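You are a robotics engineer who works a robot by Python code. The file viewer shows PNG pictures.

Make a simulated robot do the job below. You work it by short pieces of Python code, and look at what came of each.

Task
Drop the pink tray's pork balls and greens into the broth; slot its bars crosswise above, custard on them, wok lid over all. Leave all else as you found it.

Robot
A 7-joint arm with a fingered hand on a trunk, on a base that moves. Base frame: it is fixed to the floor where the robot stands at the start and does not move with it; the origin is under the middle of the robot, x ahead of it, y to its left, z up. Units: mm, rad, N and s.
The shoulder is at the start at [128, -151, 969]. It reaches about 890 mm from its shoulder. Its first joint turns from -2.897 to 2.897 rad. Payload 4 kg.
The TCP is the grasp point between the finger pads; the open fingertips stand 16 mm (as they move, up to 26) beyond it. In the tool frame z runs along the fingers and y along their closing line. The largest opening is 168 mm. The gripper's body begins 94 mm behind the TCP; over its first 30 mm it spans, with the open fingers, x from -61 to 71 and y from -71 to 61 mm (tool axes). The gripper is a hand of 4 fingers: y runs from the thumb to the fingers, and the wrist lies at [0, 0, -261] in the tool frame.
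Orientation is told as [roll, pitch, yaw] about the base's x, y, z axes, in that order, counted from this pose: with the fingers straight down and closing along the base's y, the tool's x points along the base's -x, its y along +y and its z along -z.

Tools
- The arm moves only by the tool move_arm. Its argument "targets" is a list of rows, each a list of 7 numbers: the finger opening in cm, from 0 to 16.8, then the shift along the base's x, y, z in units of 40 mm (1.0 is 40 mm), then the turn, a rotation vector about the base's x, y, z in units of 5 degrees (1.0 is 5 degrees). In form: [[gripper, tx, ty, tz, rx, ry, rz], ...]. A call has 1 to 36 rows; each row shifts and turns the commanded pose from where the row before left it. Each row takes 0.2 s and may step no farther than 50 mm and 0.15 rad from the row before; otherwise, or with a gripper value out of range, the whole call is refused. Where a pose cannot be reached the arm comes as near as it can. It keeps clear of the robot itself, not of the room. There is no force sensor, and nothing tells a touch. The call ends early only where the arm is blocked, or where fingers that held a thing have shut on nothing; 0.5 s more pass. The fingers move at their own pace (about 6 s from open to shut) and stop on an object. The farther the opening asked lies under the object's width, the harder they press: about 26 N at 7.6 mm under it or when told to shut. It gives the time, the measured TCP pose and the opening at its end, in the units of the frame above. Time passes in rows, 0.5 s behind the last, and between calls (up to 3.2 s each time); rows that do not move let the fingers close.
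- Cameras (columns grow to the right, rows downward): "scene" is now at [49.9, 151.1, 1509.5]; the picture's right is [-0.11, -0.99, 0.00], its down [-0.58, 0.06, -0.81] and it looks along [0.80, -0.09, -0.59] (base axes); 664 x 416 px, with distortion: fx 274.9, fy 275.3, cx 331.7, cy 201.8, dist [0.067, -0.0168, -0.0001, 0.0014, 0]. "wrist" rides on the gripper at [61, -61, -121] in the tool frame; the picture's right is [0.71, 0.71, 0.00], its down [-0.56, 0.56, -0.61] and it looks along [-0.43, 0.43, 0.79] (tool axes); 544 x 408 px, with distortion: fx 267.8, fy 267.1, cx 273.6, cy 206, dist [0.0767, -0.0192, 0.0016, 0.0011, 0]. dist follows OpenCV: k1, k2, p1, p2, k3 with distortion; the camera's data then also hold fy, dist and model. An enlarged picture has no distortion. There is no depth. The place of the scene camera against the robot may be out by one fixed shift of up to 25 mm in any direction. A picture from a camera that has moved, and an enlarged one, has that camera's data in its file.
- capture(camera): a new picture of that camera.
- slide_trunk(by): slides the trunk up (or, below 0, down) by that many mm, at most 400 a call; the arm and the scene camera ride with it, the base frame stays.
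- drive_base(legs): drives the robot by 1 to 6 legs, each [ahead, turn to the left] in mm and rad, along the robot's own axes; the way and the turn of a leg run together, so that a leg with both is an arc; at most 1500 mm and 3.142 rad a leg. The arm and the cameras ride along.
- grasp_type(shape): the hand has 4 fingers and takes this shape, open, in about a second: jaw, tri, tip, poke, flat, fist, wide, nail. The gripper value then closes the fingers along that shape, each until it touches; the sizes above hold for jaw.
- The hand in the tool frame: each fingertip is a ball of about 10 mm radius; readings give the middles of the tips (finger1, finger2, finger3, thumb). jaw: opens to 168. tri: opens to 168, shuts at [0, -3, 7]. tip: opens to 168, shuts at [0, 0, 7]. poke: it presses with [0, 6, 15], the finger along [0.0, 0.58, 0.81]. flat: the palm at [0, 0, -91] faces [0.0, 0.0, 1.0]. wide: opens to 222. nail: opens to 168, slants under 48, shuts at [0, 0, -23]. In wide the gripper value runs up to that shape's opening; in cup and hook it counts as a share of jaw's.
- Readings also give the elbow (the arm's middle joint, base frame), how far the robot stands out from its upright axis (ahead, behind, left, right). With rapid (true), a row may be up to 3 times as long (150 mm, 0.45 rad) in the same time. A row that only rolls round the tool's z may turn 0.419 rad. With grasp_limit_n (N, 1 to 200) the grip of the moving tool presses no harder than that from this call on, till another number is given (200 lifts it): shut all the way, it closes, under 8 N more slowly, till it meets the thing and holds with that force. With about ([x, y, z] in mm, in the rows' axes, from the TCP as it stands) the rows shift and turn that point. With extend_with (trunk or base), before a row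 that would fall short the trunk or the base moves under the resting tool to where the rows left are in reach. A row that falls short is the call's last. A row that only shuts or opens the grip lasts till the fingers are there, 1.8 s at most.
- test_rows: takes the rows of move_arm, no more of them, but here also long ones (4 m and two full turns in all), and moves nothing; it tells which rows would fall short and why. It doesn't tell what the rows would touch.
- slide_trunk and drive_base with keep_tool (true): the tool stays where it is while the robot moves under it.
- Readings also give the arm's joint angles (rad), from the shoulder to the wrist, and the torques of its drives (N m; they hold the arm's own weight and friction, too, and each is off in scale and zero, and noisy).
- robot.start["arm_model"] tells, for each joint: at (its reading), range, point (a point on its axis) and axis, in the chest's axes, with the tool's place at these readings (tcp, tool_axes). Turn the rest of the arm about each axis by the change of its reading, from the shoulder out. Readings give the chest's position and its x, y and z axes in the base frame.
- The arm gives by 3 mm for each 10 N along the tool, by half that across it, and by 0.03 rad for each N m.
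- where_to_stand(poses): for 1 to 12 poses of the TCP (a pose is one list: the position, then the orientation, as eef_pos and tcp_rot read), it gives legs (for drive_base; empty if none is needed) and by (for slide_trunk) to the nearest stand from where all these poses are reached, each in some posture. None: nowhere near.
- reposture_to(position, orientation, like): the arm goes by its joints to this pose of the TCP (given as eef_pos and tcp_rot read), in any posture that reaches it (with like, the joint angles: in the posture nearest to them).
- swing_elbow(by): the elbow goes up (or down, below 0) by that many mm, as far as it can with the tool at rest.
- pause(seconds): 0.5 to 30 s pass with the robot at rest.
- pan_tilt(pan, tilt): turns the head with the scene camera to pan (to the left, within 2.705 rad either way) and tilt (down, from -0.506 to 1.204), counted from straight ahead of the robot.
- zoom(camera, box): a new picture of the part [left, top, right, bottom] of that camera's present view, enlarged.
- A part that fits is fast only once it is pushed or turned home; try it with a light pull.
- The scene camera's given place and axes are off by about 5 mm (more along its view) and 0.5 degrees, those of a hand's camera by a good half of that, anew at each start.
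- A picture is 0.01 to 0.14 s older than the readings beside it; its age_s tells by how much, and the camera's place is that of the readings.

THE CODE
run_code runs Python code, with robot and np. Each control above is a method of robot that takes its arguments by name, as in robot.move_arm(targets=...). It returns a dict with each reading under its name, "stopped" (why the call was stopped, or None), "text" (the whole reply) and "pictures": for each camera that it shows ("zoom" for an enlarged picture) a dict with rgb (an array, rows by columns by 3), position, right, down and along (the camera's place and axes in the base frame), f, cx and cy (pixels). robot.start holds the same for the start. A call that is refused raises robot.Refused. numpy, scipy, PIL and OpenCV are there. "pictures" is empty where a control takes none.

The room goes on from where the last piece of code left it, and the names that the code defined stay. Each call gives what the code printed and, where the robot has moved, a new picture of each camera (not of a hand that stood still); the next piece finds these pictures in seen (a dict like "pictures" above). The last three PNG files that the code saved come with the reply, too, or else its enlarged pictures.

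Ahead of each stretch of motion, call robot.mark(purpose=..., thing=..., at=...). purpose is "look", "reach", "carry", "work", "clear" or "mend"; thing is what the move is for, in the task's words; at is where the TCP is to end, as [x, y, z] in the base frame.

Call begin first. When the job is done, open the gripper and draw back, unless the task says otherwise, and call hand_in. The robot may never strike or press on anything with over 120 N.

Request:
begin()

```text
The code runs in /workdir/runs/start0.
time_s: 0.0
eef_pos: [374.6, -177.2, 1087.3]
tcp_rot: [0.0, 0.001, 0.0]
opening: 168.1
shape: jaw
fingertips: [[93.3, -0.2, 7.0], [-0.3, 92.7, 8.0], [-93.2, -0.1, 6.7], [-0.3, -92.5, 6.7]]
joint angles: [1.15, -0.834, -0.229, 1.799, -0.761, 1.571, -1.126]
joint torques: [0.29, 0.11, -5.45, -6.55, 0.01, 0.08, 0.02]
elbow: [103.2, -143.4, 1312.3]
trunk travel left (down, up): [-533.0, 57.0]
robot x, y, heading: [2.8, -4.9, 0.002]
stands out: [478.0, 255.0, 267.0, 282.0]
chest position: [0.4, -0.2, 1049.3]
chest axes: [[1.0, 0.0, 0.0], [0.0, 1.0, 0.0], [0.0, 0.0, 1.0]]
head pan, tilt: [-0.108, 0.628]
at 0 s; pictures: scene, wrist
```

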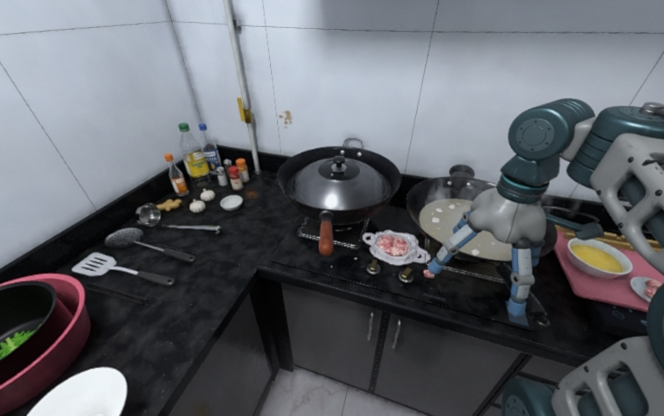

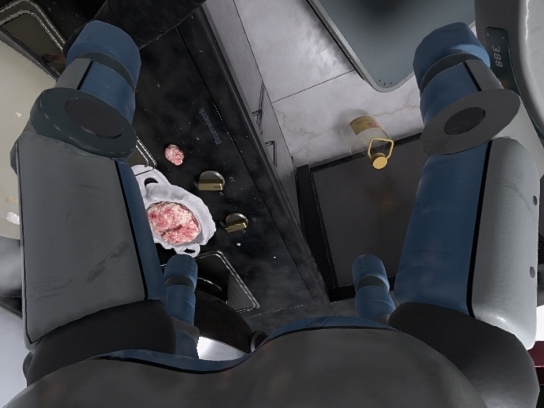

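```python
import json
from PIL import Image
s=robot.start
for k,v in s.items():
    if k not in('pictures','text'): print(k,v)
for c,p in s['pictures'].items():
    print(c,{k:v for k,v in p.items() if k!='rgb'})
z1=robot.zoom(camera='scene',box=[504,200,664,330])
z2=robot.zoom(camera='scene',box=[390,150,570,290])
z3=robot.zoom(camera='scene',box=[260,130,440,290])
print({k:v for k,v in z1['pictures']['zoom'].items() if k!='rgb'}, z1['pictures']['zoom']['rgb'].shape)
```

```text
stopped None
time_s 0.0
eef_pos [374.6, -177.2, 1087.3]
tcp_rot [0.0, 0.001, 0.0]
opening 168.1
shape jaw
fingertips [[93.3, -0.2, 7.0], [-0.3, 92.7, 8.0], [-93.2, -0.1, 6.7], [-0.3, -92.5, 6.7]]
joint angles [1.15, -0.834, -0.229, 1.799, -0.761, 1.571, -1.126]
joint torques [0.29, 0.11, -5.45, -6.55, 0.01, 0.08, 0.02]
elbow [103.2, -143.4, 1312.3]
trunk travel left (down, up) [-533.0, 57.0]
robot x, y, heading [2.8, -4.9, 0.002]
stands out [478.0, 255.0, 267.0, 282.0]
chest position [0.4, -0.2, 1049.3]
chest axes [[1.0, 0.0, 0.0], [0.0, 1.0, 0.0], [0.0, 0.0, 1.0]]
head pan, tilt [-0.108, 0.628]
arm_model {'at': [1.14947, -0.83392, -0.22864, 1.79943, -0.76027, 1.5708, -1.12609], 'range': [[-2.86234, 2.86234], [-2.35619, 2.35619], [-1.46608, 2.05949], [0.03491, 2.56563], [-1.46608, 1.46608], [-2.00713, 2.00713], [-3.00197, 3.00197]], 'point': [[60.0, 0.0, -159.7], [127.9, -151.4, -79.7], [127.9, -151.4, 0.1], [104.7, -143.9, 263.7], [305.7, -209.5, 299.6], [373.4, -177.3, 299.6], [373.4, -177.3, 229.6]], 'axis': [[0.0, 0.0, -1.0], [0.0, 0.0, -1.0], [0.3104, 0.9506, 0.0], [0.3104, 0.9506, 0.0], [0.0, 0.0, -1.0], [-0.4302, 0.9027, 0.0], [0.0001, 0.0, -1.0]], 'slides': [False, False, False, False, False, False, False], 'tcp': [373.4, -177.3, 38.8], 'tool_axes': [[-1.0, 0.0, -0.0001], [0.0, 1.0, 0.0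], [0.0001, 0.0, -1.0]]}
scene {'position': array([  49.9,  151.1, 1509.5]), 'right': array([-0.1076, -0.9942,  0.    ]), 'down': array([-0.5839,  0.0632, -0.8094]), 'along': array([ 0.8047, -0.0871, -0.5873]), 'f': 274.9, 'cx': 331.7, 'cy': 201.8, 'fy': 275.3, 'dist': array([ 0.067 , -0.0168, -0.0001,  0.0014,  0.    ]), 'model': 'radial', 'age_s': 0.035}
wrist {'position': array([ 313. , -236.7, 1208.9]), 'right': array([-0.706 ,  0.7082, -0.0008]), 'down': array([0.5588, 0.5578, 0.6137]), 'along': array([ 0.4351,  0.4328, -0.7896]), 'f': 267.8, 'cx': 273.6, 'cy': 206.0, 'fy': 267.1, 'dist': array([ 0.0767, -0.0192,  0.0016,  0.0011,  0.    ]), 'model': 'radial', 'age_s': 0.047}
{'position': array([  49.9,  151.1, 1509.5]), 'right': array([-0.1076, -0.9942,  0.    ]), 'down': array([-0.5839,  0.0632, -0.8094]), 'along': array([ 0.8047, -0.0871, -0.5873]), 'f': 908.5, 'cx': -435.1, 'cy': 5.7, 'age_s': 0.035} (415, 664, 3)
at 0 s; pictures: 002_zoom.png, 003_zoom.png, 004_zoom.png
```

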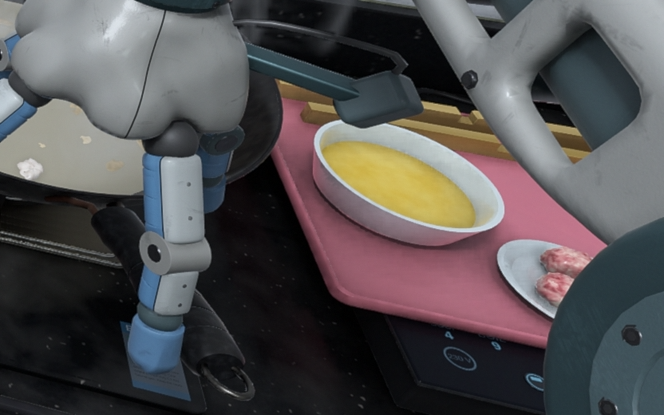

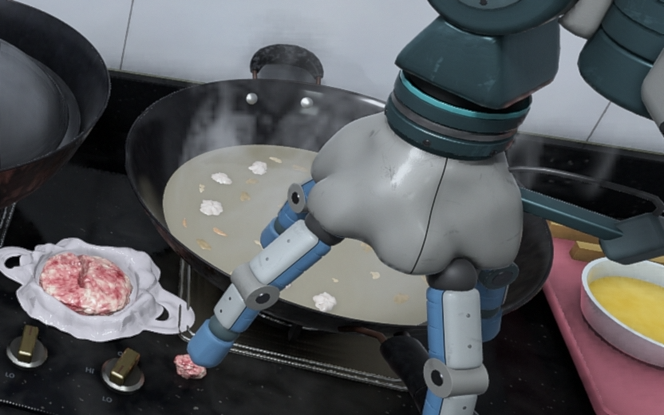

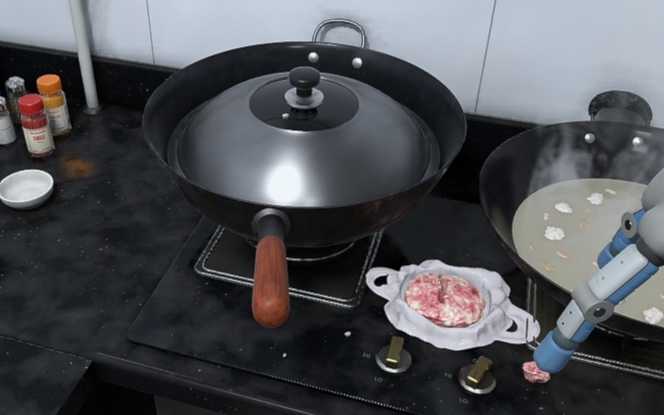

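```python
import cv2
from scipy.spatial.transform import Rotation as Rot
def ray(p,u,v):
    f=p['f']; fy=p.get('fy',f)
    if 'dist' in p and p['dist'] is not None:
        K=np.array([[f,0,p['cx']],[0,fy,p['cy']],[0,0,1]])
        xy=cv2.undistortPoints(np.array([[[u,v]]],float),K,np.array(p['dist'],float)).ravel()
    else: xy=[(u-p['cx'])/f,(v-p['cy'])/fy]
    d=np.array(p['right'])*xy[0]+np.array(p['down'])*xy[1]+np.array(p['along'])
    return np.array(p['position'],float),d/np.linalg.norm(d)
def onz(p,u,v,z):
    o,d=ray(p,u,v); return o+d*(z-o[2])/d[2]
def proj(p,X):
    X=np.atleast_2d(np.array(X,float))-np.array(p['position'])
    c=np.stack([X@p['right'],X@p['down'],X@p['along']],1)
    x=c[:,0]/c[:,2]; y=c[:,1]/c[:,2]
    if 'dist' in p and p['dist'] is not None:
        k1,k2,p1,p2,k3=p['dist']; r2=x*x+y*y; g=1+k1*r2+k2*r2**2+k3*r2**3
        x,y=x*g+2*p1*x*y+p2*(r2+2*x*x), y*g+p1*(r2+2*y*y)+2*p2*x*y
    return np.stack([p['f']*x+p['cx'],p.get('fy',p['f'])*y+p['cy']],1)
def tri(*obs):
    A=np.zeros((3,3));b=np.zeros(3);R=[]
    for p,u,v in obs:
        o,d=ray(p,u,v);M=np.eye(3)-np.outer(d,d);A+=M;b+=M@o;R.append((o,M))
    X=np.linalg.solve(A,b)
    return X.round(1),[round(float(np.linalg.norm(M@(X-o))),1) for o,M in R]
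def zoom(cam,box): return robot.zoom(camera=cam,box=box)['pictures']['zoom']
def show(r,keys=('stopped','time_s','eef_pos','tcp_rot','opening','joint angles','elbow','robot x, y, heading','trunk travel left (down, up)')):
    print({k:r.get(k) for k in keys})
S0=robot.start['pictures']['scene'];W0=robot.start['pictures']['wrist']
Z1,Z2,Z3=[z['pictures']['zoom'] for z in (z1,z2,z3)]
print('stray ball',tri((Z2,190,367),(W0,174,154)))
print('knob',tri((Z2,122,372),(W0,210,183)),tri((Z2,27,348),(W0,236,224)))
robot.mark(purpose='look',thing='pink tray',at=[374.6,-177.2,1087.3])
r=robot.pan_tilt(pan=-0.85,tilt=0.7)
show(r)
```

```text
stray ball (array([ 571.6, -207.6,  822.6]), [7.4, 7.4])
knob (array([ 574.8, -135.1,  822.2]), [6.1, 6.1]) (array([614.8, -43.5, 824.1]), [6.3, 6.3])
{'stopped': None, 'time_s': 1.5, 'eef_pos': [374.7, -177.2, 1087.3], 'tcp_rot': [0.0, 0.001, 0.0], 'opening': 168.1, 'joint angles': [1.15, -0.834, -0.229, 1.799, -0.761, 1.571, -1.126], 'elbow': [103.2, -143.4, 1312.3], 'robot x, y, heading': [2.8, -4.9, 0.002], 'trunk travel left (down, up)': [-533.0, 57.0]}
at 1 s; pictures: scene, wrist
```

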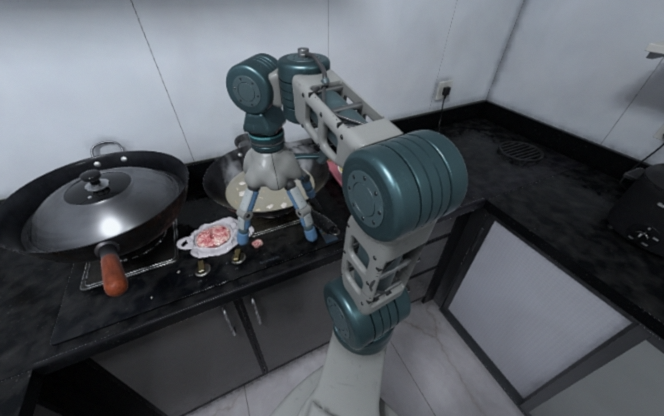

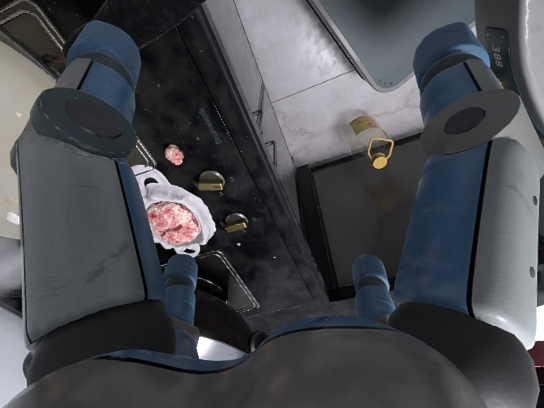

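```python
S1=seen['scene']
print({k:v for k,v in S1.items() if k!='rgb'})
for n,p,u,v,z in [('corner',S0,258,268,810),('edge',S0,575,355,810),('corner1',S1,33,370,810),('corner2',S1,486,200,810),('edge r',S1,660,302,810),('edge l',S0,165,405,810),('wall',S1,487,103,850),
 ('floor',S1,437,301,0),('floor',S0,293,368,0),('floor',S1,275,367,0),('floor',S1,540,415,0),('bottle',W0,362,130,0),('base',W0,385,92,200),('base',W0,322,0,200),
 ('custard',Z1,405,185,900),('tray corner',Z1,338,300,870),('balls',Z1,555,285,880),('lid knob',Z3,304,76,1020),('broth',Z2,310,235,900)]:
    print(n,onz(p,u,v,z).round())
Z4=zoom('scene',[0,120,200,300]);Z5=zoom('scene',[190,120,380,270])
```

```text
{'position': array([  10.4,   82.8, 1501.5]), 'right': array([-0.7511, -0.6601,  0.    ]), 'down': array([-0.4256,  0.4844, -0.7643]), 'along': array([ 0.5046, -0.5741, -0.6448]), 'f': 274.9, 'cx': 331.7, 'cy': 201.8, 'fy': 275.3, 'dist': array([ 0.067 , -0.0168, -0.0001,  0.0014,  0.    ]), 'model': 'radial', 'age_s': 0.019}
corner [672. 324. 810.]
edge [ 329. -461.  810.]
corner1 [667. 328. 810.]
corner2 [ 112. -933.  810.]
edge r [-358. -793.  810.]
edge l [324. 475. 810.]
wall [  425. -1825.   850.]
floor [ 128. -985.    0.]
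floor [722. 275.   0.]
floor [ 569. -132.    0.]
floor [-422. -778.    0.]
bottle [374. 400.   0.]
base [231. 233. 200.]
base [ 229. -123.  200.]
custard [ 531. -660.  900.]
tray corner [ 444. -536.  870.]
balls [ 432. -716.  880.]
lid knob [ 992.   22. 1020.]
broth [ 684. -372.  900.]
at 1 s; pictures: 007_zoom.png, 008_zoom.png
```

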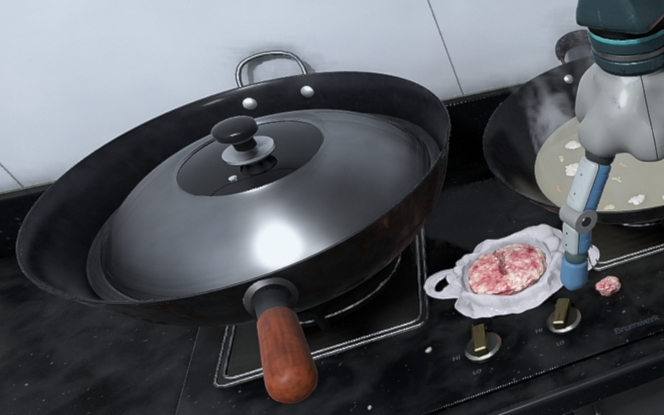

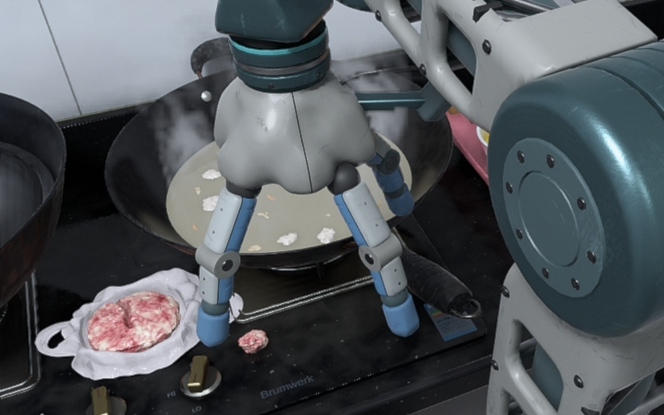

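```python
th=-0.417
A_=np.array([np.cos(th),np.sin(th),0]);B_=np.array([-np.sin(th),np.cos(th),0])
def ab(X): X=np.array(X,float); return np.array([X@A_,X@B_,X[2]]).round(1)
def xy(a,b,z): return A_*a+B_*b+np.array([0,0,z])
for n,o in [('knob',((Z3,304,75),(Z4,233,127))),('rivet1',((Z3,314,57),(Z4,250,103))),('rivet2',((Z3,357,63),(Z4,307,91))),('vent',((Z3,285,116),(Z4,233,178))),
 ('stove knob',((Z3,394,352),(Z4,481,338))),('crumb',((Z3,347,333),(Z4,428,350))),('ball',((Z2,190,367),(Z5,252,341))),('foam1',((Z2,211,207),(Z5,210,204))),('foam2',((Z2,221,178),(Z5,211,174))),('foam3',((Z2,324,301),(Z5,288,239))),('rivet',((Z2,251,98),(Z5,206,96)))]:
    X,e=tri(*o);print(n,X,e,ab(X))
import inspect
print([m for m in dir(robot) if not m.startswith('_')])
```

```text
knob [ 856.8   40.1 1092.1] [0.3, 0.3] [ 767.1  383.7 1092.1]
rivet1 [ 1.0435e+03 -4.0000e-01  1.0251e+03] [0.2, 0.2] [ 954.2  422.3 1025.1]
rivet2 [1023.2  -63.6 1022.3] [0.9, 0.9] [ 961.3  356.3 1022.3]
vent [ 823.6   67.7 1053.8] [0.4, 0.4] [ 725.6  395.5 1053.8]
stove knob [606.  -38.7 853. ] [1.3, 1.3] [569.7 210.1 853. ]
crumb [645.1  10.8 846.9] [0.2, 0.2] [585.4 271.2 846.9]
ball [ 549.1 -187.   865.2] [1.0, 1.0] [577.8  51.4 865.2]
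foam1 [ 696.4 -253.5  940.5] [0.0, 0.0] [739.4  50.3 940.5]
foam2 [ 765.6 -299.1  924.3] [1.0, 1.0] [821.1  36.6 924.3]
foam3 [ 386.4 -153.5 1128.9] [0.9, 0.9] [ 415.5   16.2 1128.9]
rivet [ 863.1 -369.7  968.4] [0.9, 0.9] [938.9  11.6 968.4]
['Refused', 'start']
at 1 s; pictures: none, as the robot has not moved
```

```python
for n,o in [('ring',((Z1,228,380),(Z5,467,309))),('wood end',((Z3,271,308),(Z4,291,380))),('wood root',((Z3,271,222),(Z4,270,296))),('label corner',((Z1,132,386),(Z5,444,341))),('counter corner',((S0,258,268),(S1,33,370))),('trivet',((Z3,197,269),(Z4,218,385))),('tray left',((Z1,272,152),(Z5,455,140)))]:
    X,e=tri(*o);print(n,X,e,ab(X))
for z in (820,835):
  print([ab(onz(p,u,v,z)) for p,u,v in [(S0,258,268),(S0,575,355),(S1,33,370),(S1,486,200),(S1,660,302),(S1,240,290)]])
print([ab(onz(p,u,v,z)) for p,u,v,z in [(Z1,405,185,920),(Z1,338,300,900),(Z1,555,285,920),(Z1,305,110,910),(Z1,585,158,910),(Z1,580,135,910),(Z1,282,88,910)]])
Z6=zoom('scene',[200,280,460,416]); Z7=zoom('wrist',[190,0,440,190])
```

```text
ring [ 305.1 -262.3 1026. ] [0.3, 0.3] [ 385.2 -116.3 1026. ]
wood end [ 473.   117.3 1076.9] [0.2, 0.2] [ 385.   298.8 1076.9]
wood root [ 664.9  100.8 1012. ] [1.2, 1.2] [ 567.1  361.5 1012. ]
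label corner [ 406.8 -341.7  840.5] [0.7, 0.7] [ 510.3 -147.7  840.5]
counter corner [645.4 318.1 836.2] [2.6, 2.6] [461.3 552.2 836.2]
trivet [769.6 192.1 856.4] [0.6, 0.6] [625.8 487.3 856.4]
tray left [ 517.7 -484.7  983.3] [8.2, 8.2] [ 669.7 -233.5  983.3]
[array([476. , 562.3, 820. ]), array([ 480.5, -281.9,  820. ]), array([469.9, 562.9, 820. ]), array([ 473.4, -794.7,  820. ]), array([  -6.5, -856.6,  820. ]), array([473.2, 129.5, 820. ])]
[array([465.3, 553.5, 835. ]), array([ 469.7, -272.3,  835. ]), array([459. , 552.3, 835. ]), array([ 462.4, -775.5,  835. ]), array([  -6.9, -836. ,  835. ]), array([462.2, 128.4, 835. ])]
[array([ 727.8, -370.2,  920. ]), array([ 593.4, -288.1,  900. ]), array([ 640.6, -438.7,  920. ]), array([ 825.8, -326.6,  910. ]), array([ 829.3, -549.2,  910. ]), array([ 864.6, -561.5,  910. ]), array([ 856.1, -315.2,  910. ])]
at 1 s; pictures: 009_zoom.png, 010_zoom.png
```

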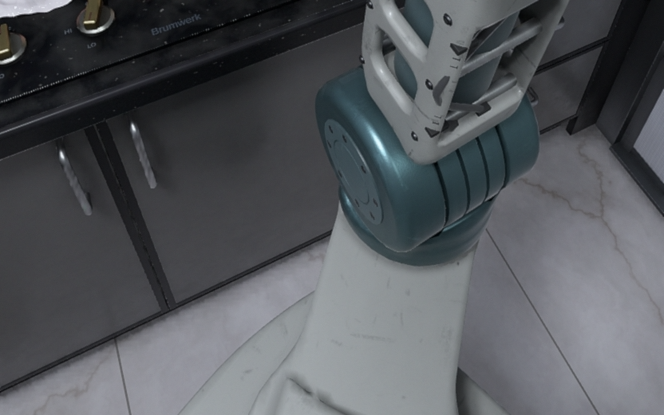

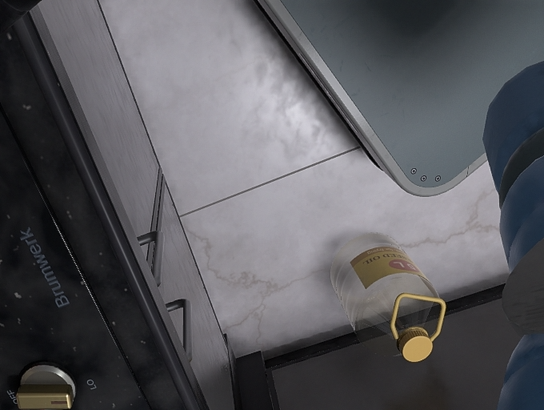

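```python
for z in (100,150,200,300):
    print(z,[onz(Z7,u,v,z).round() for u,v in [(258,0),(380,168),(420,195),(485,158)]])
for z in (0,50,100):
    print('door bottom',z,[ab(onz(Z6,u,v,z)) for u,v in [(0,390),(165,315),(330,232),(550,140)]],[ab(onz(Z7,u,v,z)) for u,v in [(105,0),(180,215),(228,345)]])
print('handle',[ (ab(X),e) for X,e in [tri((Z6,135,125),(Z7,140,240)),tri((Z6,62,152),(Z7,170,305))]])
print('bottle',ab(onz(Z7,370,280,0)),ab(onz(Z7,415,347,330)))
```

```text
100 [array([ 251., -144.,  100.]), array([255., 183., 100.]), array([230., 272., 100.]), array([119., 297., 100.])]
150 [array([ 254., -148.,  150.]), array([258., 164., 150.]), array([234., 249., 150.]), array([127., 273., 150.])]
200 [array([ 257., -153.,  200.]), array([260., 145., 200.]), array([237., 226., 200.]), array([136., 249., 200.])]
300 [array([ 263., -161.,  300.]), array([265., 107., 300.]), array([245., 180., 300.]), array([154., 201., 300.])]
door bottom 0 [array([565.2, 459.5,   0. ]), array([559.9, 166.6,   0. ]), array([ 568.2, -178.2,    0. ]), array([ 544. , -713.6,    0. ])] [array([ 512.3, -114.8,    0. ]), array([523.4, 247.3,   0. ]), array([527.1, 555.8,   0. ])]
door bottom 50 [array([545.5, 446.8,  50. ]), array([540.4, 163.7,  50. ]), array([ 548.4, -169.6,   50. ]), array([ 525.1, -687.2,   50. ])] [array([ 507. , -113.8,   50. ]), array([517.5, 233.3,  50. ]), array([521.1, 529.1,  50. ])]
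door bottom 100 [array([525.9, 434.2, 100. ]), array([521. , 160.8, 100. ]), array([ 528.7, -161. ,  100. ]), array([ 506.2, -660.8,  100. ])] [array([ 501.6, -112.7,  100. ]), array([511.7, 219.4, 100. ]), array([515.1, 502.4, 100. ])]
handle [(array([495.9,  85.1, 693.5]), [26.1, 26.1]), (array([503.3, 168.4, 672.5]), [34.5, 34.5])]
bottle [196.9 517.9   0. ] [199.  495.3 330. ]
at 1 s; pictures: none, as the robot has not moved
```

```python
robot.mark(purpose='reach',thing="pink tray's pork balls",at=xy(555,-527,1140).round().tolist())
r=robot.slide_trunk(by=55);show(r)
r=robot.drive_base(legs=[[93,-1.869],[240,0]]);show(r)
if not r['stopped']:
    r=robot.pan_tilt(pan=1.25,tilt=0.85);show(r)
```

```text
{'stopped': None, 'time_s': 2.7, 'eef_pos': [373.1, -178.3, 1143.3], 'tcp_rot': [0.0, 0.001, 0.0], 'opening': 168.1, 'joint angles': [1.148, -0.827, -0.227, 1.799, -0.773, 1.569, -1.119], 'elbow': [107.3, -144.7, 1366.7], 'robot x, y, heading': [2.8, -4.9, 0.002], 'trunk travel left (down, up)': [-588.0, 2.0]}
{'stopped': None, 'time_s': 9.4, 'eef_pos': [-302.4, -592.3, 1142.4], 'tcp_rot': [0.002, 0.0, -1.87], 'opening': 168.1, 'joint angles': [1.161, -0.845, -0.22, 1.791, -0.778, 1.571, -1.108], 'elbow': [-190.2, -345.1, 1368.9], 'robot x, y, heading': [-23.7, -287.8, -1.871], 'trunk travel left (down, up)': [-588.0, 2.0]}
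{'stopped': None, 'time_s': 11.8, 'eef_pos': [-302.4, -592.5, 1142.4], 'tcp_rot': [0.002, 0.0, -1.87], 'opening': 168.1, 'joint angles': [1.161, -0.845, -0.22, 1.791, -0.778, 1.571, -1.108], 'elbow': [-190.2, -345.1, 1368.9], 'robot x, y, heading': [-23.7, -287.8, -1.871], 'trunk travel left (down, up)': [-588.0, 2.0]}
at 12 s; pictures: scene, wrist
```

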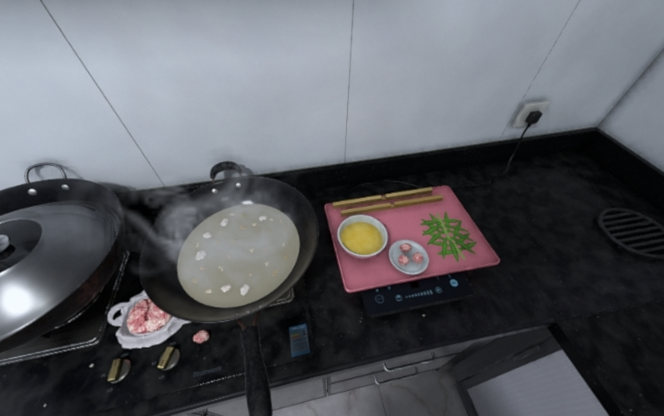

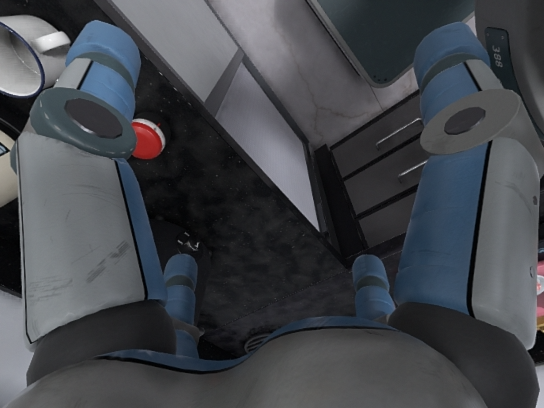

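```python
S2=seen['scene'];print(ab(S2['position']))
T1=zoom('scene',[315,175,505,300]);T2=zoom('scene',[330,165,450,240]);T3=zoom('scene',[380,205,490,280])
```

```text
[ 346.4 -213.3 1541.1]
at 12 s; pictures: 015_zoom.png, 016_zoom.png, 017_zoom.png
```

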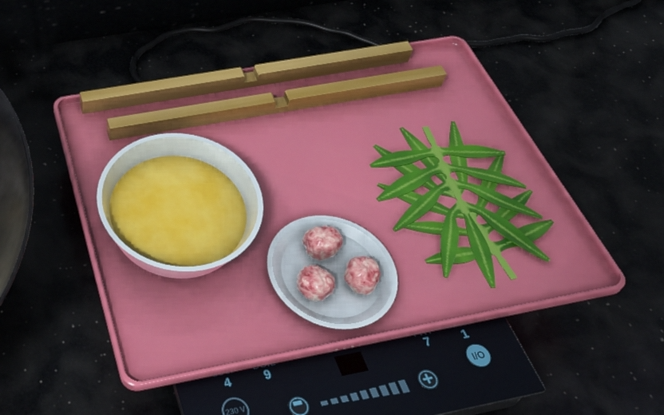

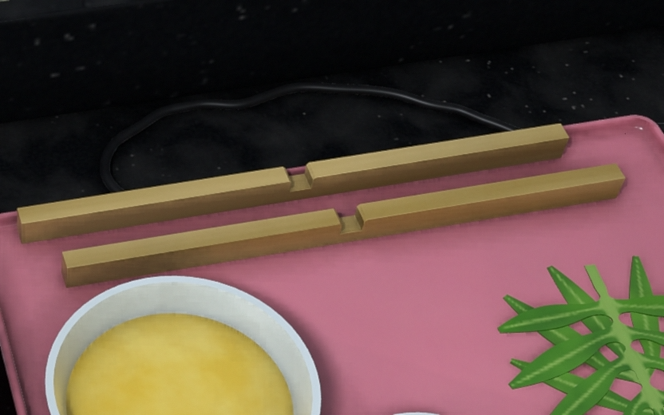

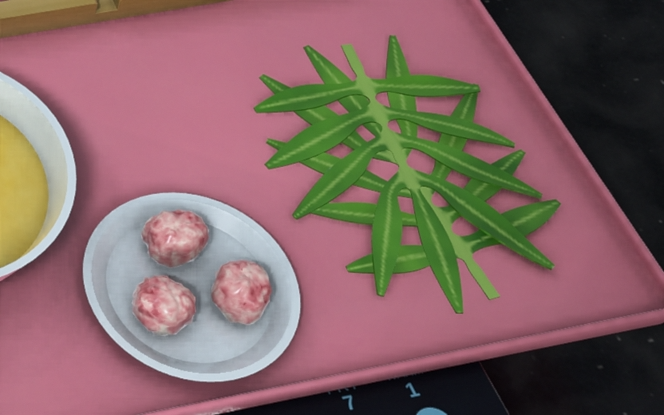

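```python
T4=zoom('scene',[110,160,350,330]);T5=zoom('scene',[320,200,420,270]);T6=zoom('scene',[0,160,160,360])
```

```text
at 12 s; pictures: 018_zoom.png, 019_zoom.png, 020_zoom.png
```

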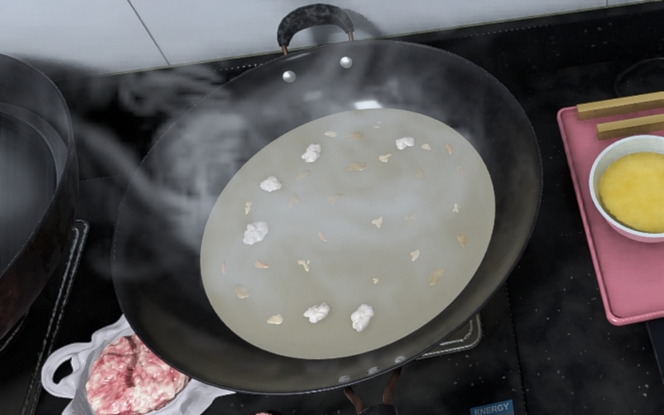

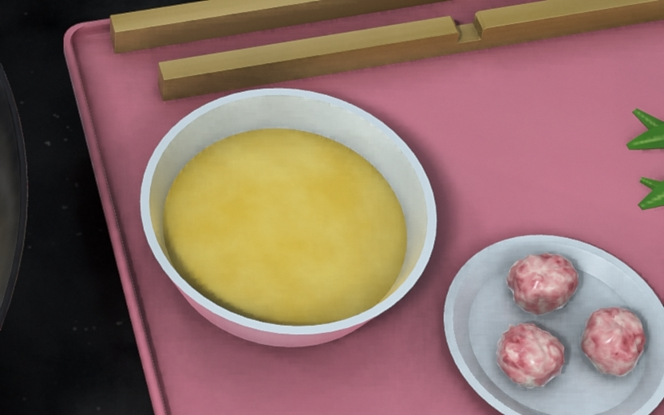

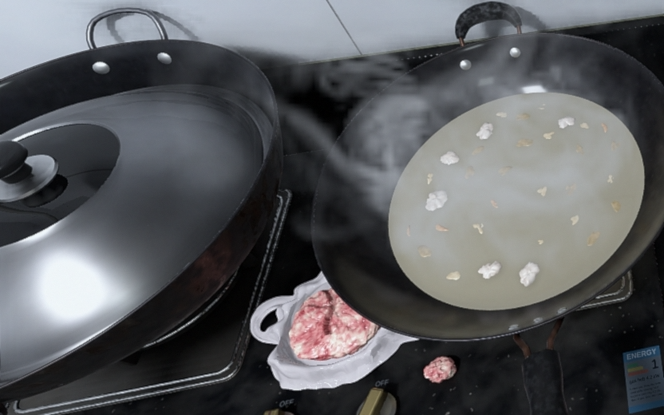

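```python
for n,o in [('rivet1',((Z2,251,98),(T4,289,76))),('rivet2',((Z2,307,102),(T4,346,62))),('foam1',((Z2,211,207),(T4,256,233))),('foam2',((Z2,221,178),(T4,270,184))),('foam3',((Z2,258,167),(T4,311,153))),
  ('ball',((Z2,190,367),(T6,439,369))),('tray corner',((Z1,338,300),(T1,128,387))),('bar near L top front',((Z1,306,108),(T2,66,268))),('ballA',((Z1,565,262),(T3,175,237))),('ballB',((Z1,560,288),(T3,164,304))),('lrivet',((Z3,314,57),(T6,101,67))),('lrivet2',((Z3,357,63),(T6,165,58))),('label',((Z1,121,322),(T6,625,352)))]:
    X,e=tri(*o);print(n,X,e,ab(X))
U1=zoom('scene',[368,183,412,211]);U2=zoom('scene',[325,193,369,221]);U3=zoom('scene',[405,208,493,264])
```

```text
rivet1 [ 886.5 -384.6  951.9] [0.0, 0.0] [966.3   7.4 951.9]
rivet2 [ 867.8 -449.3  953.1] [0.1, 0.1] [975.4 -59.3 953.1]
foam1 [ 733.1 -277.1  907.1] [0.9, 0.9] [782.5  43.6 907.1]
foam2 [ 785.  -311.1  907.4] [0.1, 0.1] [843.7  33.5 907.4]
foam3 [ 800.3 -364.8  907.7] [0.3, 0.3] [879.5  -9.4 907.7]
ball [ 572.5 -202.   834.7] [0.9, 0.9] [605.3  47.2 834.7]
tray corner [ 444.6 -536.2  869.7] [0.1, 0.1] [ 623.7 -310.2  869.7]
bar near L top front [ 646.  -667.5  886. ] [1.9, 1.9] [ 861.  -348.7  886. ]
ballA [ 445.7 -737.   887.4] [2.0, 2.0] [ 706.  -493.3  887.4]
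ballB [ 421.7 -704.4  889.3] [2.0, 2.0] [ 670.9 -473.2  889.3]
lrivet [1090.8   -7.4 1002.5] [0.7, 0.7] [1000.3  435.  1002.5]
lrivet2 [1066.3  -72.7 1000.3] [0.5, 0.5] [1004.4  365.4 1000.3]
label [ 472.2 -381.2  822.9] [0.7, 0.7] [ 586.1 -157.3  822.9]
at 12 s; pictures: 021_zoom.png, 022_zoom.png, 023_zoom.png
```

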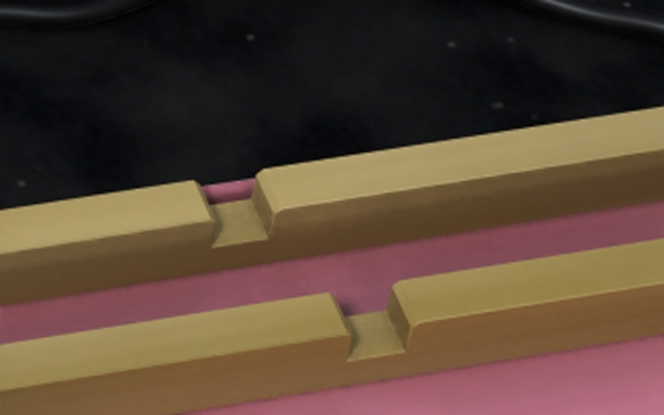

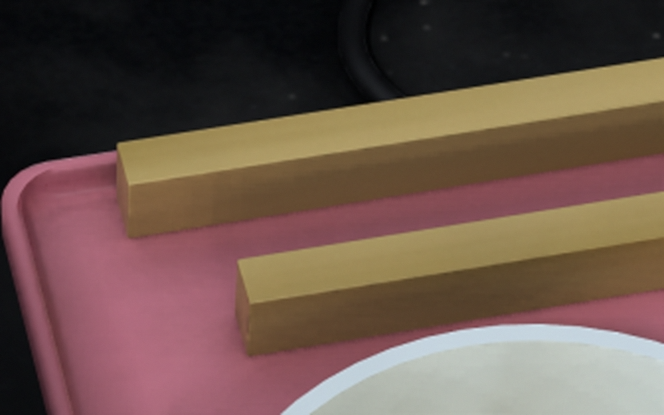

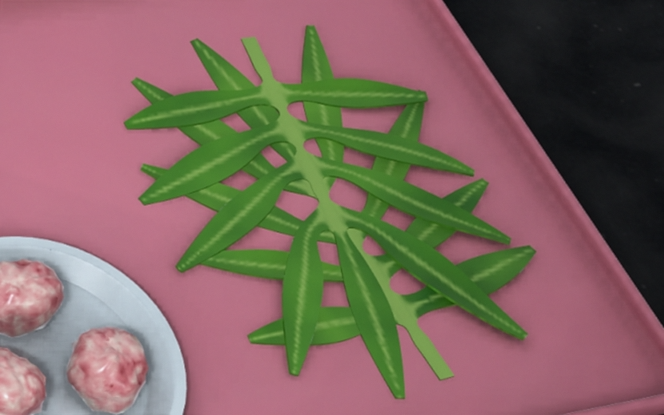

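```python
from scipy.optimize import least_squares
def circ(p,pts,z):
    P=np.array([ab(onz(p,u,v,z))[:2] for u,v in pts])
    f=lambda q:np.linalg.norm(P-q[:2],axis=1)-q[2]
    s=least_squares(f,[*P.mean(0),100]);return s.x.round(1),np.abs(s.fun).max().round(1)
zt=886
pts={'far TL':(U2,118,144),'far FL':(U2,128,184),'near TL':(U2,239,260),'near FL':(U2,251,303),'far TR':(T2,560,124),'far FR':(T2,569,137),'near TR':(T2,617,164),'near FR':(T2,626,178),
'far nL':(U1,213,220),'far nR':(U1,277,210),'far nLb':(U1,194,180),'far nRb':(U1,260,170),'near nL':(U1,348,334),'near nR':(U1,416,322),'near nLb':(U1,330,292),'near nRb':(U1,396,282)}
for k,(p,u,v) in pts.items(): print(k,ab(onz(p,u,v,zt)))
for z in (858,860,862,864,866): print(z,ab(onz(U2,249,355,z)),ab(onz(U2,130,238,z)))
for z in (870,872,874,876): print('notch',z,ab(onz(U1,348,360,z)),ab(onz(U1,405,350,z)))
print('broth',circ(T4,[(201,262),(225,190),(290,130),(380,108),(460,138),(494,215),(470,285),(400,340),(310,359),(230,328)],905))
for z in (960,970,980,990): print('rim',z,circ(T4,[(112,260),(135,178),(200,100),(300,50),(385,40),(480,70),(541,170),(515,265),(440,340),(280,394),(180,372),(130,325)],z))
for z in (905,915,925): print('bowl',z,circ(T5,[(141,205),(170,130),(275,88),(390,135),(437,225),(400,298),(295,334),(185,290)],z),circ(Z1,[(314,140),(340,121),(440,145),(504,208),(460,231),(380,207),(330,168)],z))
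print('plate',circ(T3,[(83,270),(105,217),(172,192),(260,225),(300,305),(275,360),(215,381),(120,345)],880))
for u,v in [(175,237),(164,304),(241,292)]: print('ball',ab(onz(T3,u,v,883)), 62/T3['f']*np.dot(onz(T3,u,v,883)-T3['position'],T3['along']))
for u,v in [(250,39),(335,225),(397,397),(446,378),(311,27),(126,126),(426,97),(526,337),(249,338),(535,250)]: print('green',ab(onz(U3,u,v,872)))
for u,v in [(55,98),(462,35),(628,287),(127,390)]: print('tray',ab(onz(T1,u,v,872)))
```

```text
far TL [ 907.3 -332.6  886. ]
far FL [ 895.9 -332.4  886. ]
near TL [ 870.7 -350.7  886. ]
near FL [ 859.  -350.5  886. ]
far TR [ 907.  -665.2  886. ]
far FR [ 895.9 -665.7  886. ]
near TR [ 869.8 -683.6  886. ]
near FR [ 858.4 -683.6  886. ]
far nL [ 895.4 -491.7  886. ]
far nR [ 895.3 -506.2  886. ]
far nLb [ 907.4 -491.4  886. ]
far nRb [ 907.4 -506.5  886. ]
near nL [ 858.6 -509.1  886. ]
near nR [ 858.8 -524.3  886. ]
near nLb [ 870.5 -509.4  886. ]
near nRb [ 870.4 -524.2  886. ]
858 [ 867.2 -352.8  858. ] [ 904.1 -334.7  858. ]
860 [ 865.6 -352.3  860. ] [ 902.4 -334.3  860. ]
862 [ 864.1 -351.9  862. ] [ 900.8 -334.   862. ]
864 [ 862.6 -351.5  864. ] [ 899.2 -333.6  864. ]
866 [ 861.1 -351.1  866. ] [ 897.5 -333.3  866. ]
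notch 870 [ 864.1 -513.8  870. ] [ 864.3 -526.8  870. ]
notch 872 [ 862.5 -512.9  872. ] [ 862.7 -525.9  872. ]
notch 874 [ 861. -512.  874.] [ 861.2 -524.9  874. ]
notch 876 [ 859.4 -511.1  876. ] [ 859.6 -524.   876. ]
broth (array([782.8, -56.6, 155.2]), np.float64(3.6))
rim 960 (array([791.9, -53.3, 212.2]), np.float64(2.8))
rim 970 (array([784.2, -56.1, 208.5]), np.float64(2.7))
rim 980 (array([776.6, -58.8, 204.9]), np.float64(2.7))
rim 990 (array([768.9, -61.6, 201.2]), np.float64(2.6))
bowl 905 (array([ 759.3, -386. ,   68.7]), np.float64(2.1)) (array([ 765.7, -391. ,   67.7]), np.float64(2.0))
bowl 915 (array([ 752.9, -383.2,   67.6]), np.float64(2.0)) (array([ 752.8, -382. ,   66.6]), np.float64(1.9))
bowl 925 (array([ 746.4, -380.5,   66.5]), np.float64(2.0)) (array([ 739.9, -372.9,   65.4]), np.float64(1.9))
plate (array([ 682.7, -495.7,   52.5]), np.float64(0.3))
ball [ 706.9 -496.5  883. ] 30.950679424945992
ball [ 672.5 -477.1  883. ] 29.944408880387524
ball [ 671.1 -516.2  883. ] 30.119743235367064
green [ 811.2 -643.2  872. ]
green [ 718.2 -633.8  872. ]
green [ 644.5 -620.3  872. ]
green [ 648.  -641.8  872. ]
green [ 812.  -671.3  872. ]
green [ 779.4 -573.9  872. ]
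green [ 768.2 -700.   872. ]
green [ 657.7 -679.8  872. ]
green [ 678.3 -578.5  872. ]
green [ 691.9 -703.7  872. ]
tray [ 917.3 -310.   872. ]
tray [ 916.3 -733.8  872. ]
tray [ 622.  -729.3  872. ]
tray [ 620.7 -308.5  872. ]
at 12 s; pictures: none, as the robot has not moved
```

```python
robot.mark(purpose='reach',thing="pink tray's pork balls",at=xy(569,-542,1142).round().tolist())
r=robot.drive_base(legs=[[35,0],[95,1.454],[30,0]]);show(r)
r=robot.pan_tilt(pan=-0.2,tilt=0.8);show(r)
print(ab([*r['robot x, y, heading'][:2],0]),r['robot x, y, heading'][2]-th,ab(r['eef_pos']))
```

```text
{'stopped': None, 'time_s': 17.1, 'eef_pos': [292.8, -735.3, 1143.6], 'tcp_rot': [-0.001, 0.0, -0.441], 'opening': 168.1, 'joint angles': [1.162, -0.848, -0.218, 1.789, -0.78, 1.571, -1.105], 'elbow': [66.6, -589.9, 1366.6], 'robot x, y, heading': [29.9, -412.7, -0.439], 'trunk travel left (down, up)': [-588.0, 2.0]}
{'stopped': None, 'time_s': 19.1, 'eef_pos': [292.8, -735.1, 1143.6], 'tcp_rot': [-0.001, 0.0, -0.441], 'opening': 168.1, 'joint angles': [1.162, -0.848, -0.218, 1.789, -0.78, 1.571, -1.105], 'elbow': [66.6, -589.9, 1366.6], 'robot x, y, heading': [29.9, -412.7, -0.439], 'trunk travel left (down, up)': [-588.0, 2.0]}
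[ 194.5 -365.2    0. ] -0.02200000000000002 [ 565.4 -553.5 1143.6]
at 19 s; pictures: scene, wrist
```

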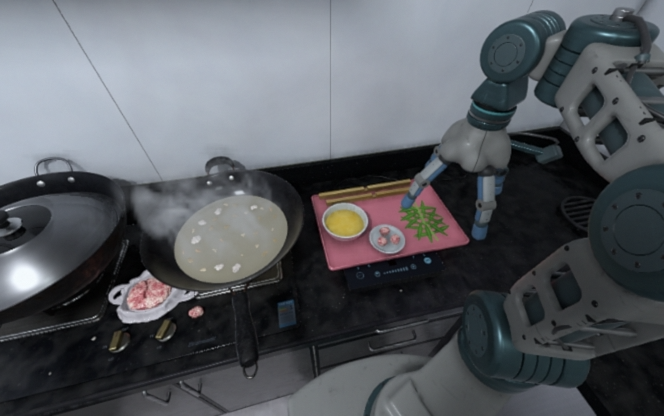

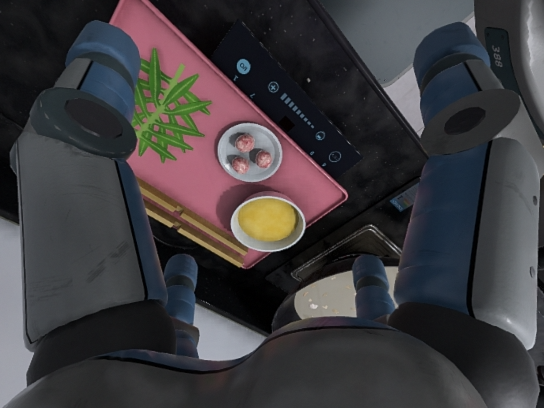

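```python
S3=seen['scene'];W3=seen['wrist'];print(ab(S3['position']),ab(W3['position']))
V1=zoom('scene',[305,170,475,276]);V2=zoom('wrist',[130,110,360,282]);V3=zoom('wrist',[90,40,260,168])
```

```text
[ 237.7 -224.7 1545.8] [ 501.5 -610.5 1265.1]
at 19 s; pictures: 027_zoom.png, 028_zoom.png, 029_zoom.png
```

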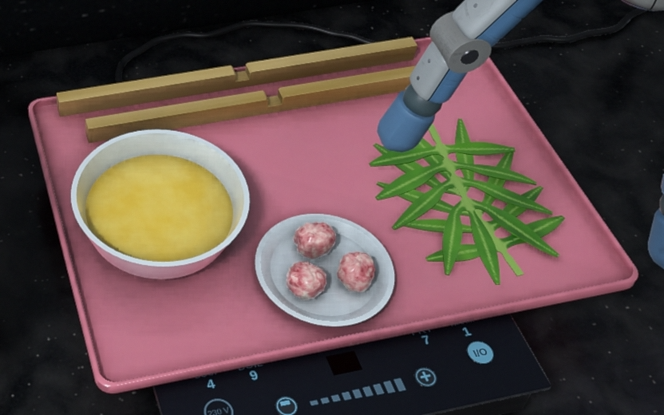

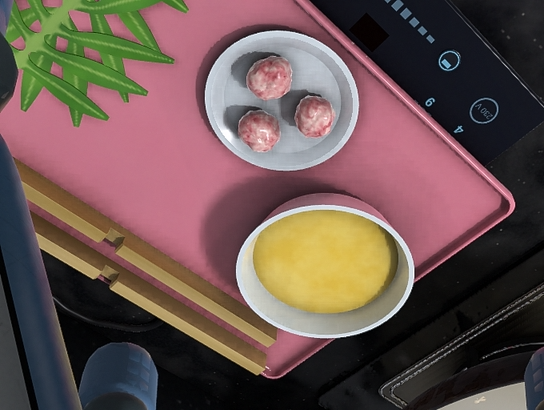

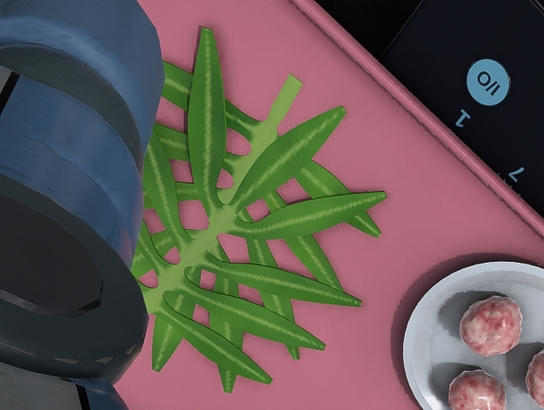

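```python
for n,o in [('A',((T3,175,237),(V1,315,240),(V2,259,130))),('B',((T3,164,304),(V1,306,279),(V2,314,116))),('C',((T3,241,292),(V1,356,271),(V2,269,76))),
 ('stem end',((U3,446,378),(V3,295,77))),('leaf tip',((U3,397,398),(V3,343,107))),('leaf tip2',((U3,294,375),(V3,385,194))),('low leaf',((U3,249,338),(V3,380,235))),('leaf3',((U3,180,269),(V3,361,303))),('leaf4',((U3,526,337),(V3,207,27))),('leaf5',((U3,126,126),(V3,271,382))),('tray c',((T1,126,386),(V2,512,204)))]:
    X,e=tri(*o);print(n,e,ab(X))
R0=np.diag([-1.,1,-1])
def Rof(rpy): return Rot.from_euler('xyz',rpy).as_matrix()@R0
def rpy_of(R): return Rot.from_matrix(R@R0.T).as_euler('xyz')
RC=Rot.from_euler('z',th).as_matrix()
def Rc(yaw,pitch=0,roll=0):  # counter-frame yaw in degrees; pitch about the closing line
    return RC@Rot.from_euler('xyz',[roll,pitch,yaw],degrees=True).as_matrix()@R0
last=r
def cur(): return np.array(last['eef_pos'],float),Rof(last['tcp_rot'])
def mkrows(wps,g,vmax=42,wmax=0.13,blend=35,acc=14,start=None):
    """wps: list of (abz, R or None); smooth rows with rounded corners"""
    p0,R_=cur() if start is None else start
    P=[p0];Rs=[R_]
    for w,R in wps:
        P.append(xy(*w));Rs.append(Rs[-1] if R is None else R)
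    from scipy.spatial.transform import Slerp
    L=[max(np.linalg.norm(P[i+1]-P[i]),Rot.from_matrix(Rs[i+1]@Rs[i].T).magnitude()*vmax/wmax,1e-3) for i in range(len(P)-1)]
    S=np.r_[0,np.cumsum(L)];P=np.array(P);sl=Slerp(S,Rot.from_matrix(Rs))
    def pos(s):
        w=min(blend,s,S[-1]-s);t=np.linspace(s-w,s+w,21)
        return np.array([np.interp(t,S,P[:,k]).mean() for k in range(3)])
    n=1
    while True:
        v=np.array([min(vmax,acc*(i+1),acc*(n-i)) for i in range(n)],float)
        if v.sum()>=S[-1]:break
        n+=1
    ss=np.clip(np.r_[0,np.cumsum(v)]*S[-1]/v.sum(),0,S[-1])
    rows=[]
    for i in range(n):
        d=pos(ss[i+1])-pos(ss[i]);rv=(sl(ss[i+1])*sl(ss[i]).inv()).as_rotvec()
        gg=g(ss[i+1]/S[-1]) if callable(g) else g
        rows.append([float(gg)/10,*(d/40).tolist(),*(np.degrees(rv)/5).tolist()])
    return rows
def rep(r):
    e=np.degrees(rpy_of(RC.T@Rof(r['tcp_rot']))).round(1)
    print('stop',r['stopped'],'t',r['time_s'],'abz',ab(r['eef_pos']),'rpy',e,'open',r['opening'],'q',r['joint angles'],'trunk',r['trunk travel left (down, up)'][1])
def run(rows,**k):
    global last
    for i in range(0,len(rows),36):
        last=robot.move_arm(targets=rows[i:i+36],**k);rep(last)
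        if last['stopped']:print(last['text']);break
    return last
def go(wps,g,lim=None,**k):
    return run(mkrows(wps,g,**k),**({} if lim is None else {'grasp_limit_n':lim}))
def mark(p,t,abz): robot.mark(purpose=p,thing=t,at=xy(*abz).round().tolist())
rows=mkrows([((705,-497,960),Rc(0))],45)
print(len(rows));print(robot.test_rows(targets=rows)['text'])
```

```text
A [4.0, 5.1, 9.0] [ 704.9 -498.1  878.5]
B [3.6, 5.4, 9.0] [ 669.9 -478.2  880.3]
C [3.6, 5.6, 9.1] [ 669.3 -518.1  878.8]
stem end [6.5, 6.5] [ 643.3 -644.9  867. ]
leaf tip [6.6, 6.6] [ 640.  -624.2  865.4]
leaf tip2 [6.2, 6.2] [ 656.5 -590.6  866.3]
low leaf [6.7, 6.7] [ 674.1 -581.5  865.4]
leaf3 [6.7, 6.7] [ 708.2 -569.1  864.5]
leaf4 [6.7, 6.7] [ 650.2 -679.3  872.5]
leaf5 [6.8, 6.8] [ 779.2 -578.3  859.8]
tray c [4.5, 4.5] [ 623.7 -310.5  860.8]
8
every row is in reach
fingertips at the last pose, as now bent (base frame): [[358.0, -702.0, 952.0], [481.0, -654.0, 952.0], [528.0, -777.0, 952.0], [405.0, -824.0, 952.0]]
at 19 s; pictures: scene, wrist
```

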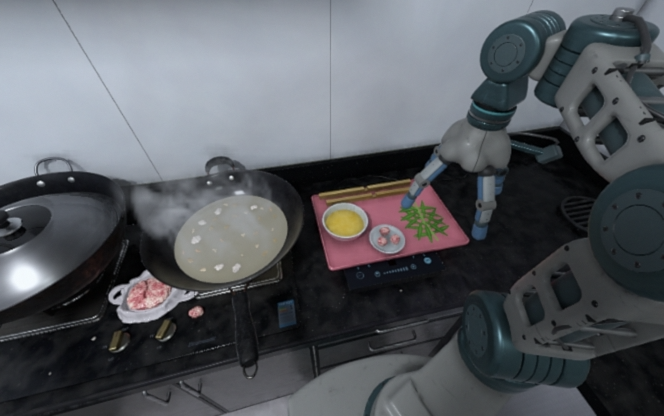

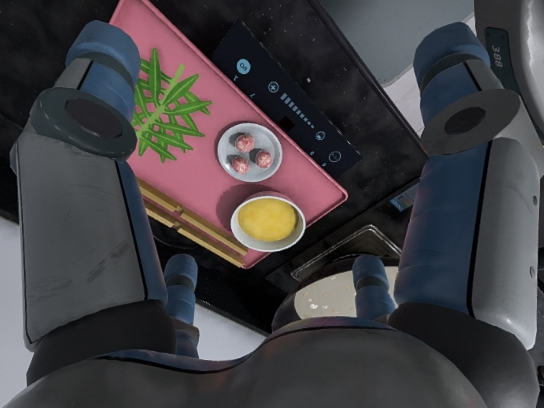

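```python
mark('reach','pork ball',(700,-499,888))
last=robot.grasp_type(shape='tip');print(last['fingertips'])
go([((698,-501,985),Rc(0)),((698,-501,950),None)],46,vmax=15)
print(last['fingertips'])
```

```text
[[120.3, 0.6, -9.0], [-0.3, 92.7, 8.0], [-120.9, -0.1, -8.9], [-0.3, -92.5, 6.7]]
stop None t 24.1 abz [ 698.9 -500.3  951. ] rpy [-0.2  0.   0. ] open 46.3 q [0.339, -0.117, 0.056, 2.194, 0.005, 0.892, -1.822] trunk 2.0
[[124.0, 0.0, -11.6], [0.4, 32.9, 6.7], [-124.0, 0.2, -12.8], [-0.3, -33.6, 7.0]]
at 24 s; pictures: scene, wrist
```

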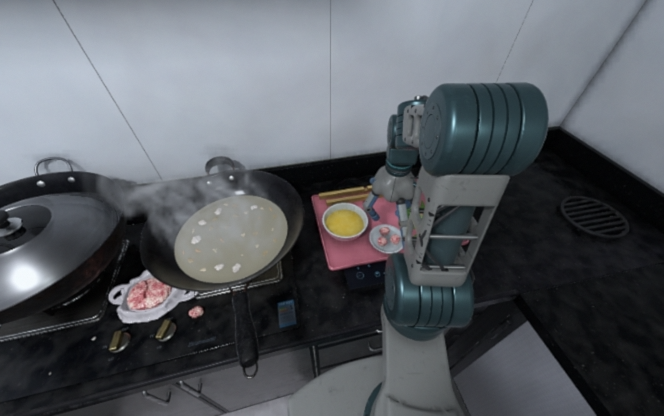

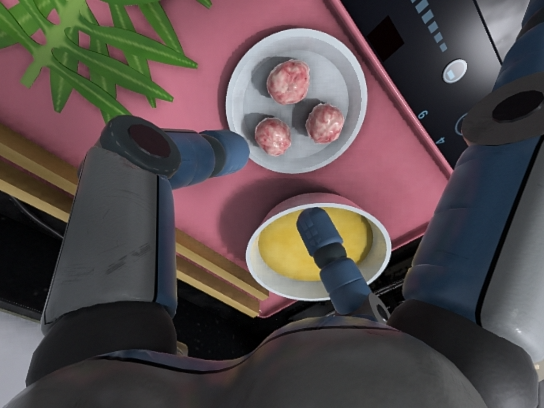

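```python
W4=seen['wrist'];print(ab(W4['position']))
X1=zoom('wrist',[190,20,400,178]);X2=zoom('wrist',[180,110,380,260]);X3=zoom('wrist',[0,0,220,165])
for n,o in [('A',((W4,273,136),(V2,259,130))),('B',((W4,324.5,123),(V2,314,116))),('C',((W4,288.5,82),(V2,269,76))),('leaf3',((W4,197,67),(V3,361,303))),('leaf5',((W4,172,100),(V3,324,348)))]:
    X,e=tri(*o);print(n,e,ab(X))
def tips(r=None):
    r=r or last
    return np.array(r['eef_pos'])+np.array(r['fingertips'])@Rof(r['tcp_rot']).T
print(proj(X2,tips()))
```

```text
[ 636.5 -559.6 1072.3]
A [0.2, 0.2] [ 696.8 -499.9  874.6]
B [0.3, 0.3] [ 662.5 -480.   875.1]
C [0.1, 0.1] [ 662.7 -519.4  871.8]
leaf3 [0.1, 0.1] [ 704.1 -569.3  857.8]
leaf5 [0.1, 0.1] [ 734.5 -569.5  862.2]
[[ 989.17567021 -323.97306947]
 [ 348.60681987  295.27752881]
 [ -87.4323037   531.78463587]
 [ 117.9878957   107.97105794]]
at 24 s; pictures: 035_zoom.png, 036_zoom.png, 037_zoom.png
```

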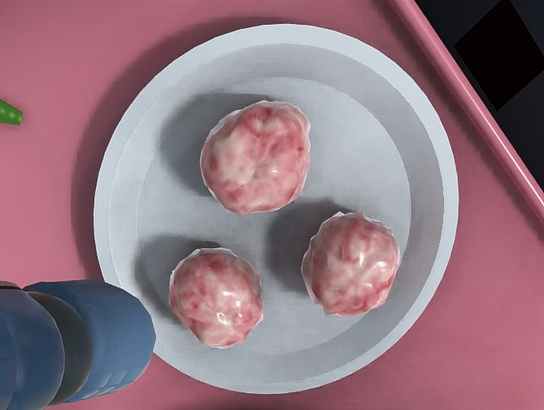

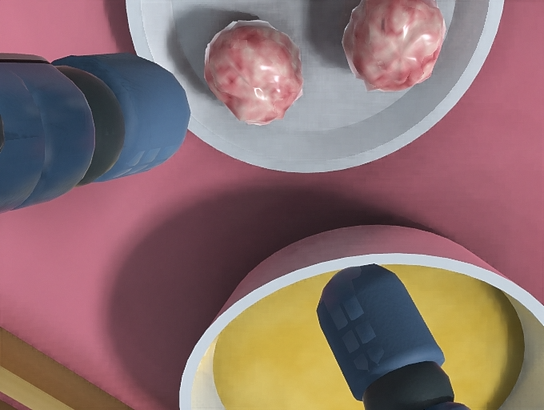

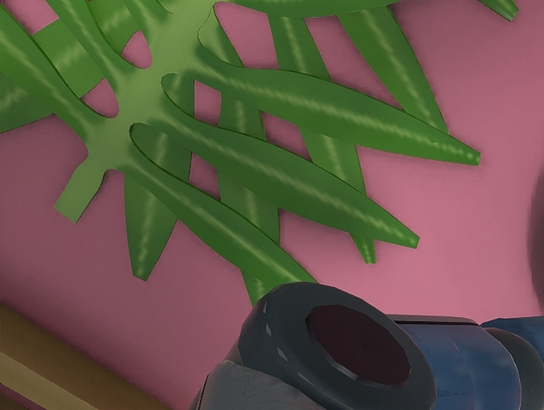

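```python
for z in (866,872,878): print(z,circ(X1,[(94,215),(135,100),(280,24),(400,75),(459,205),(410,332),(275,393),(160,355)],z),circ(V2,[(205,95),(228,48),(282,30),(338,55),(359,104),(335,153),(285,170),(225,145)],z))
print('floor',circ(X1,[(135,235),(170,125),(280,76),(370,115),(412,215),(370,312),(275,352)],860))
go([((698,-502,882),Rc(0))],40,vmax=22,acc=8)
W5=last['pictures']['wrist']
run([[0,0,0,0,0,0,0]],grasp_limit_n=4);print(last['fingertips'])
```

```text
866 (array([ 674.7, -497.8,   52.7]), np.float64(1.1)) (array([ 675.3, -497.9,   52.6]), np.float64(0.3))
872 (array([ 673.6, -499.6,   51.2]), np.float64(1.1)) (array([ 672.7, -499.6,   51.8]), np.float64(0.3))
878 (array([ 672.5, -501.4,   49.6]), np.float64(1.0)) (array([ 670.1, -501.3,   51. ]), np.float64(0.3))
floor (array([ 675. , -498.3,   41. ]), np.float64(0.8))
stop None t 25.6 abz [ 697.1 -503.5  881.1] rpy [0.3 0.1 0.1] open 39.4 q [0.353, -0.117, 0.239, 2.265, -0.007, 0.641, -1.826] trunk 2.0
Traceback (most recent call last):
  File "code17", line 5, in <module>
    W5=last['pictures']['wrist']
       ~~~~~~~~~~~~~~~~^^^^^^^^^
KeyError: 'wrist'
at 26 s; pictures: scene, wrist
```

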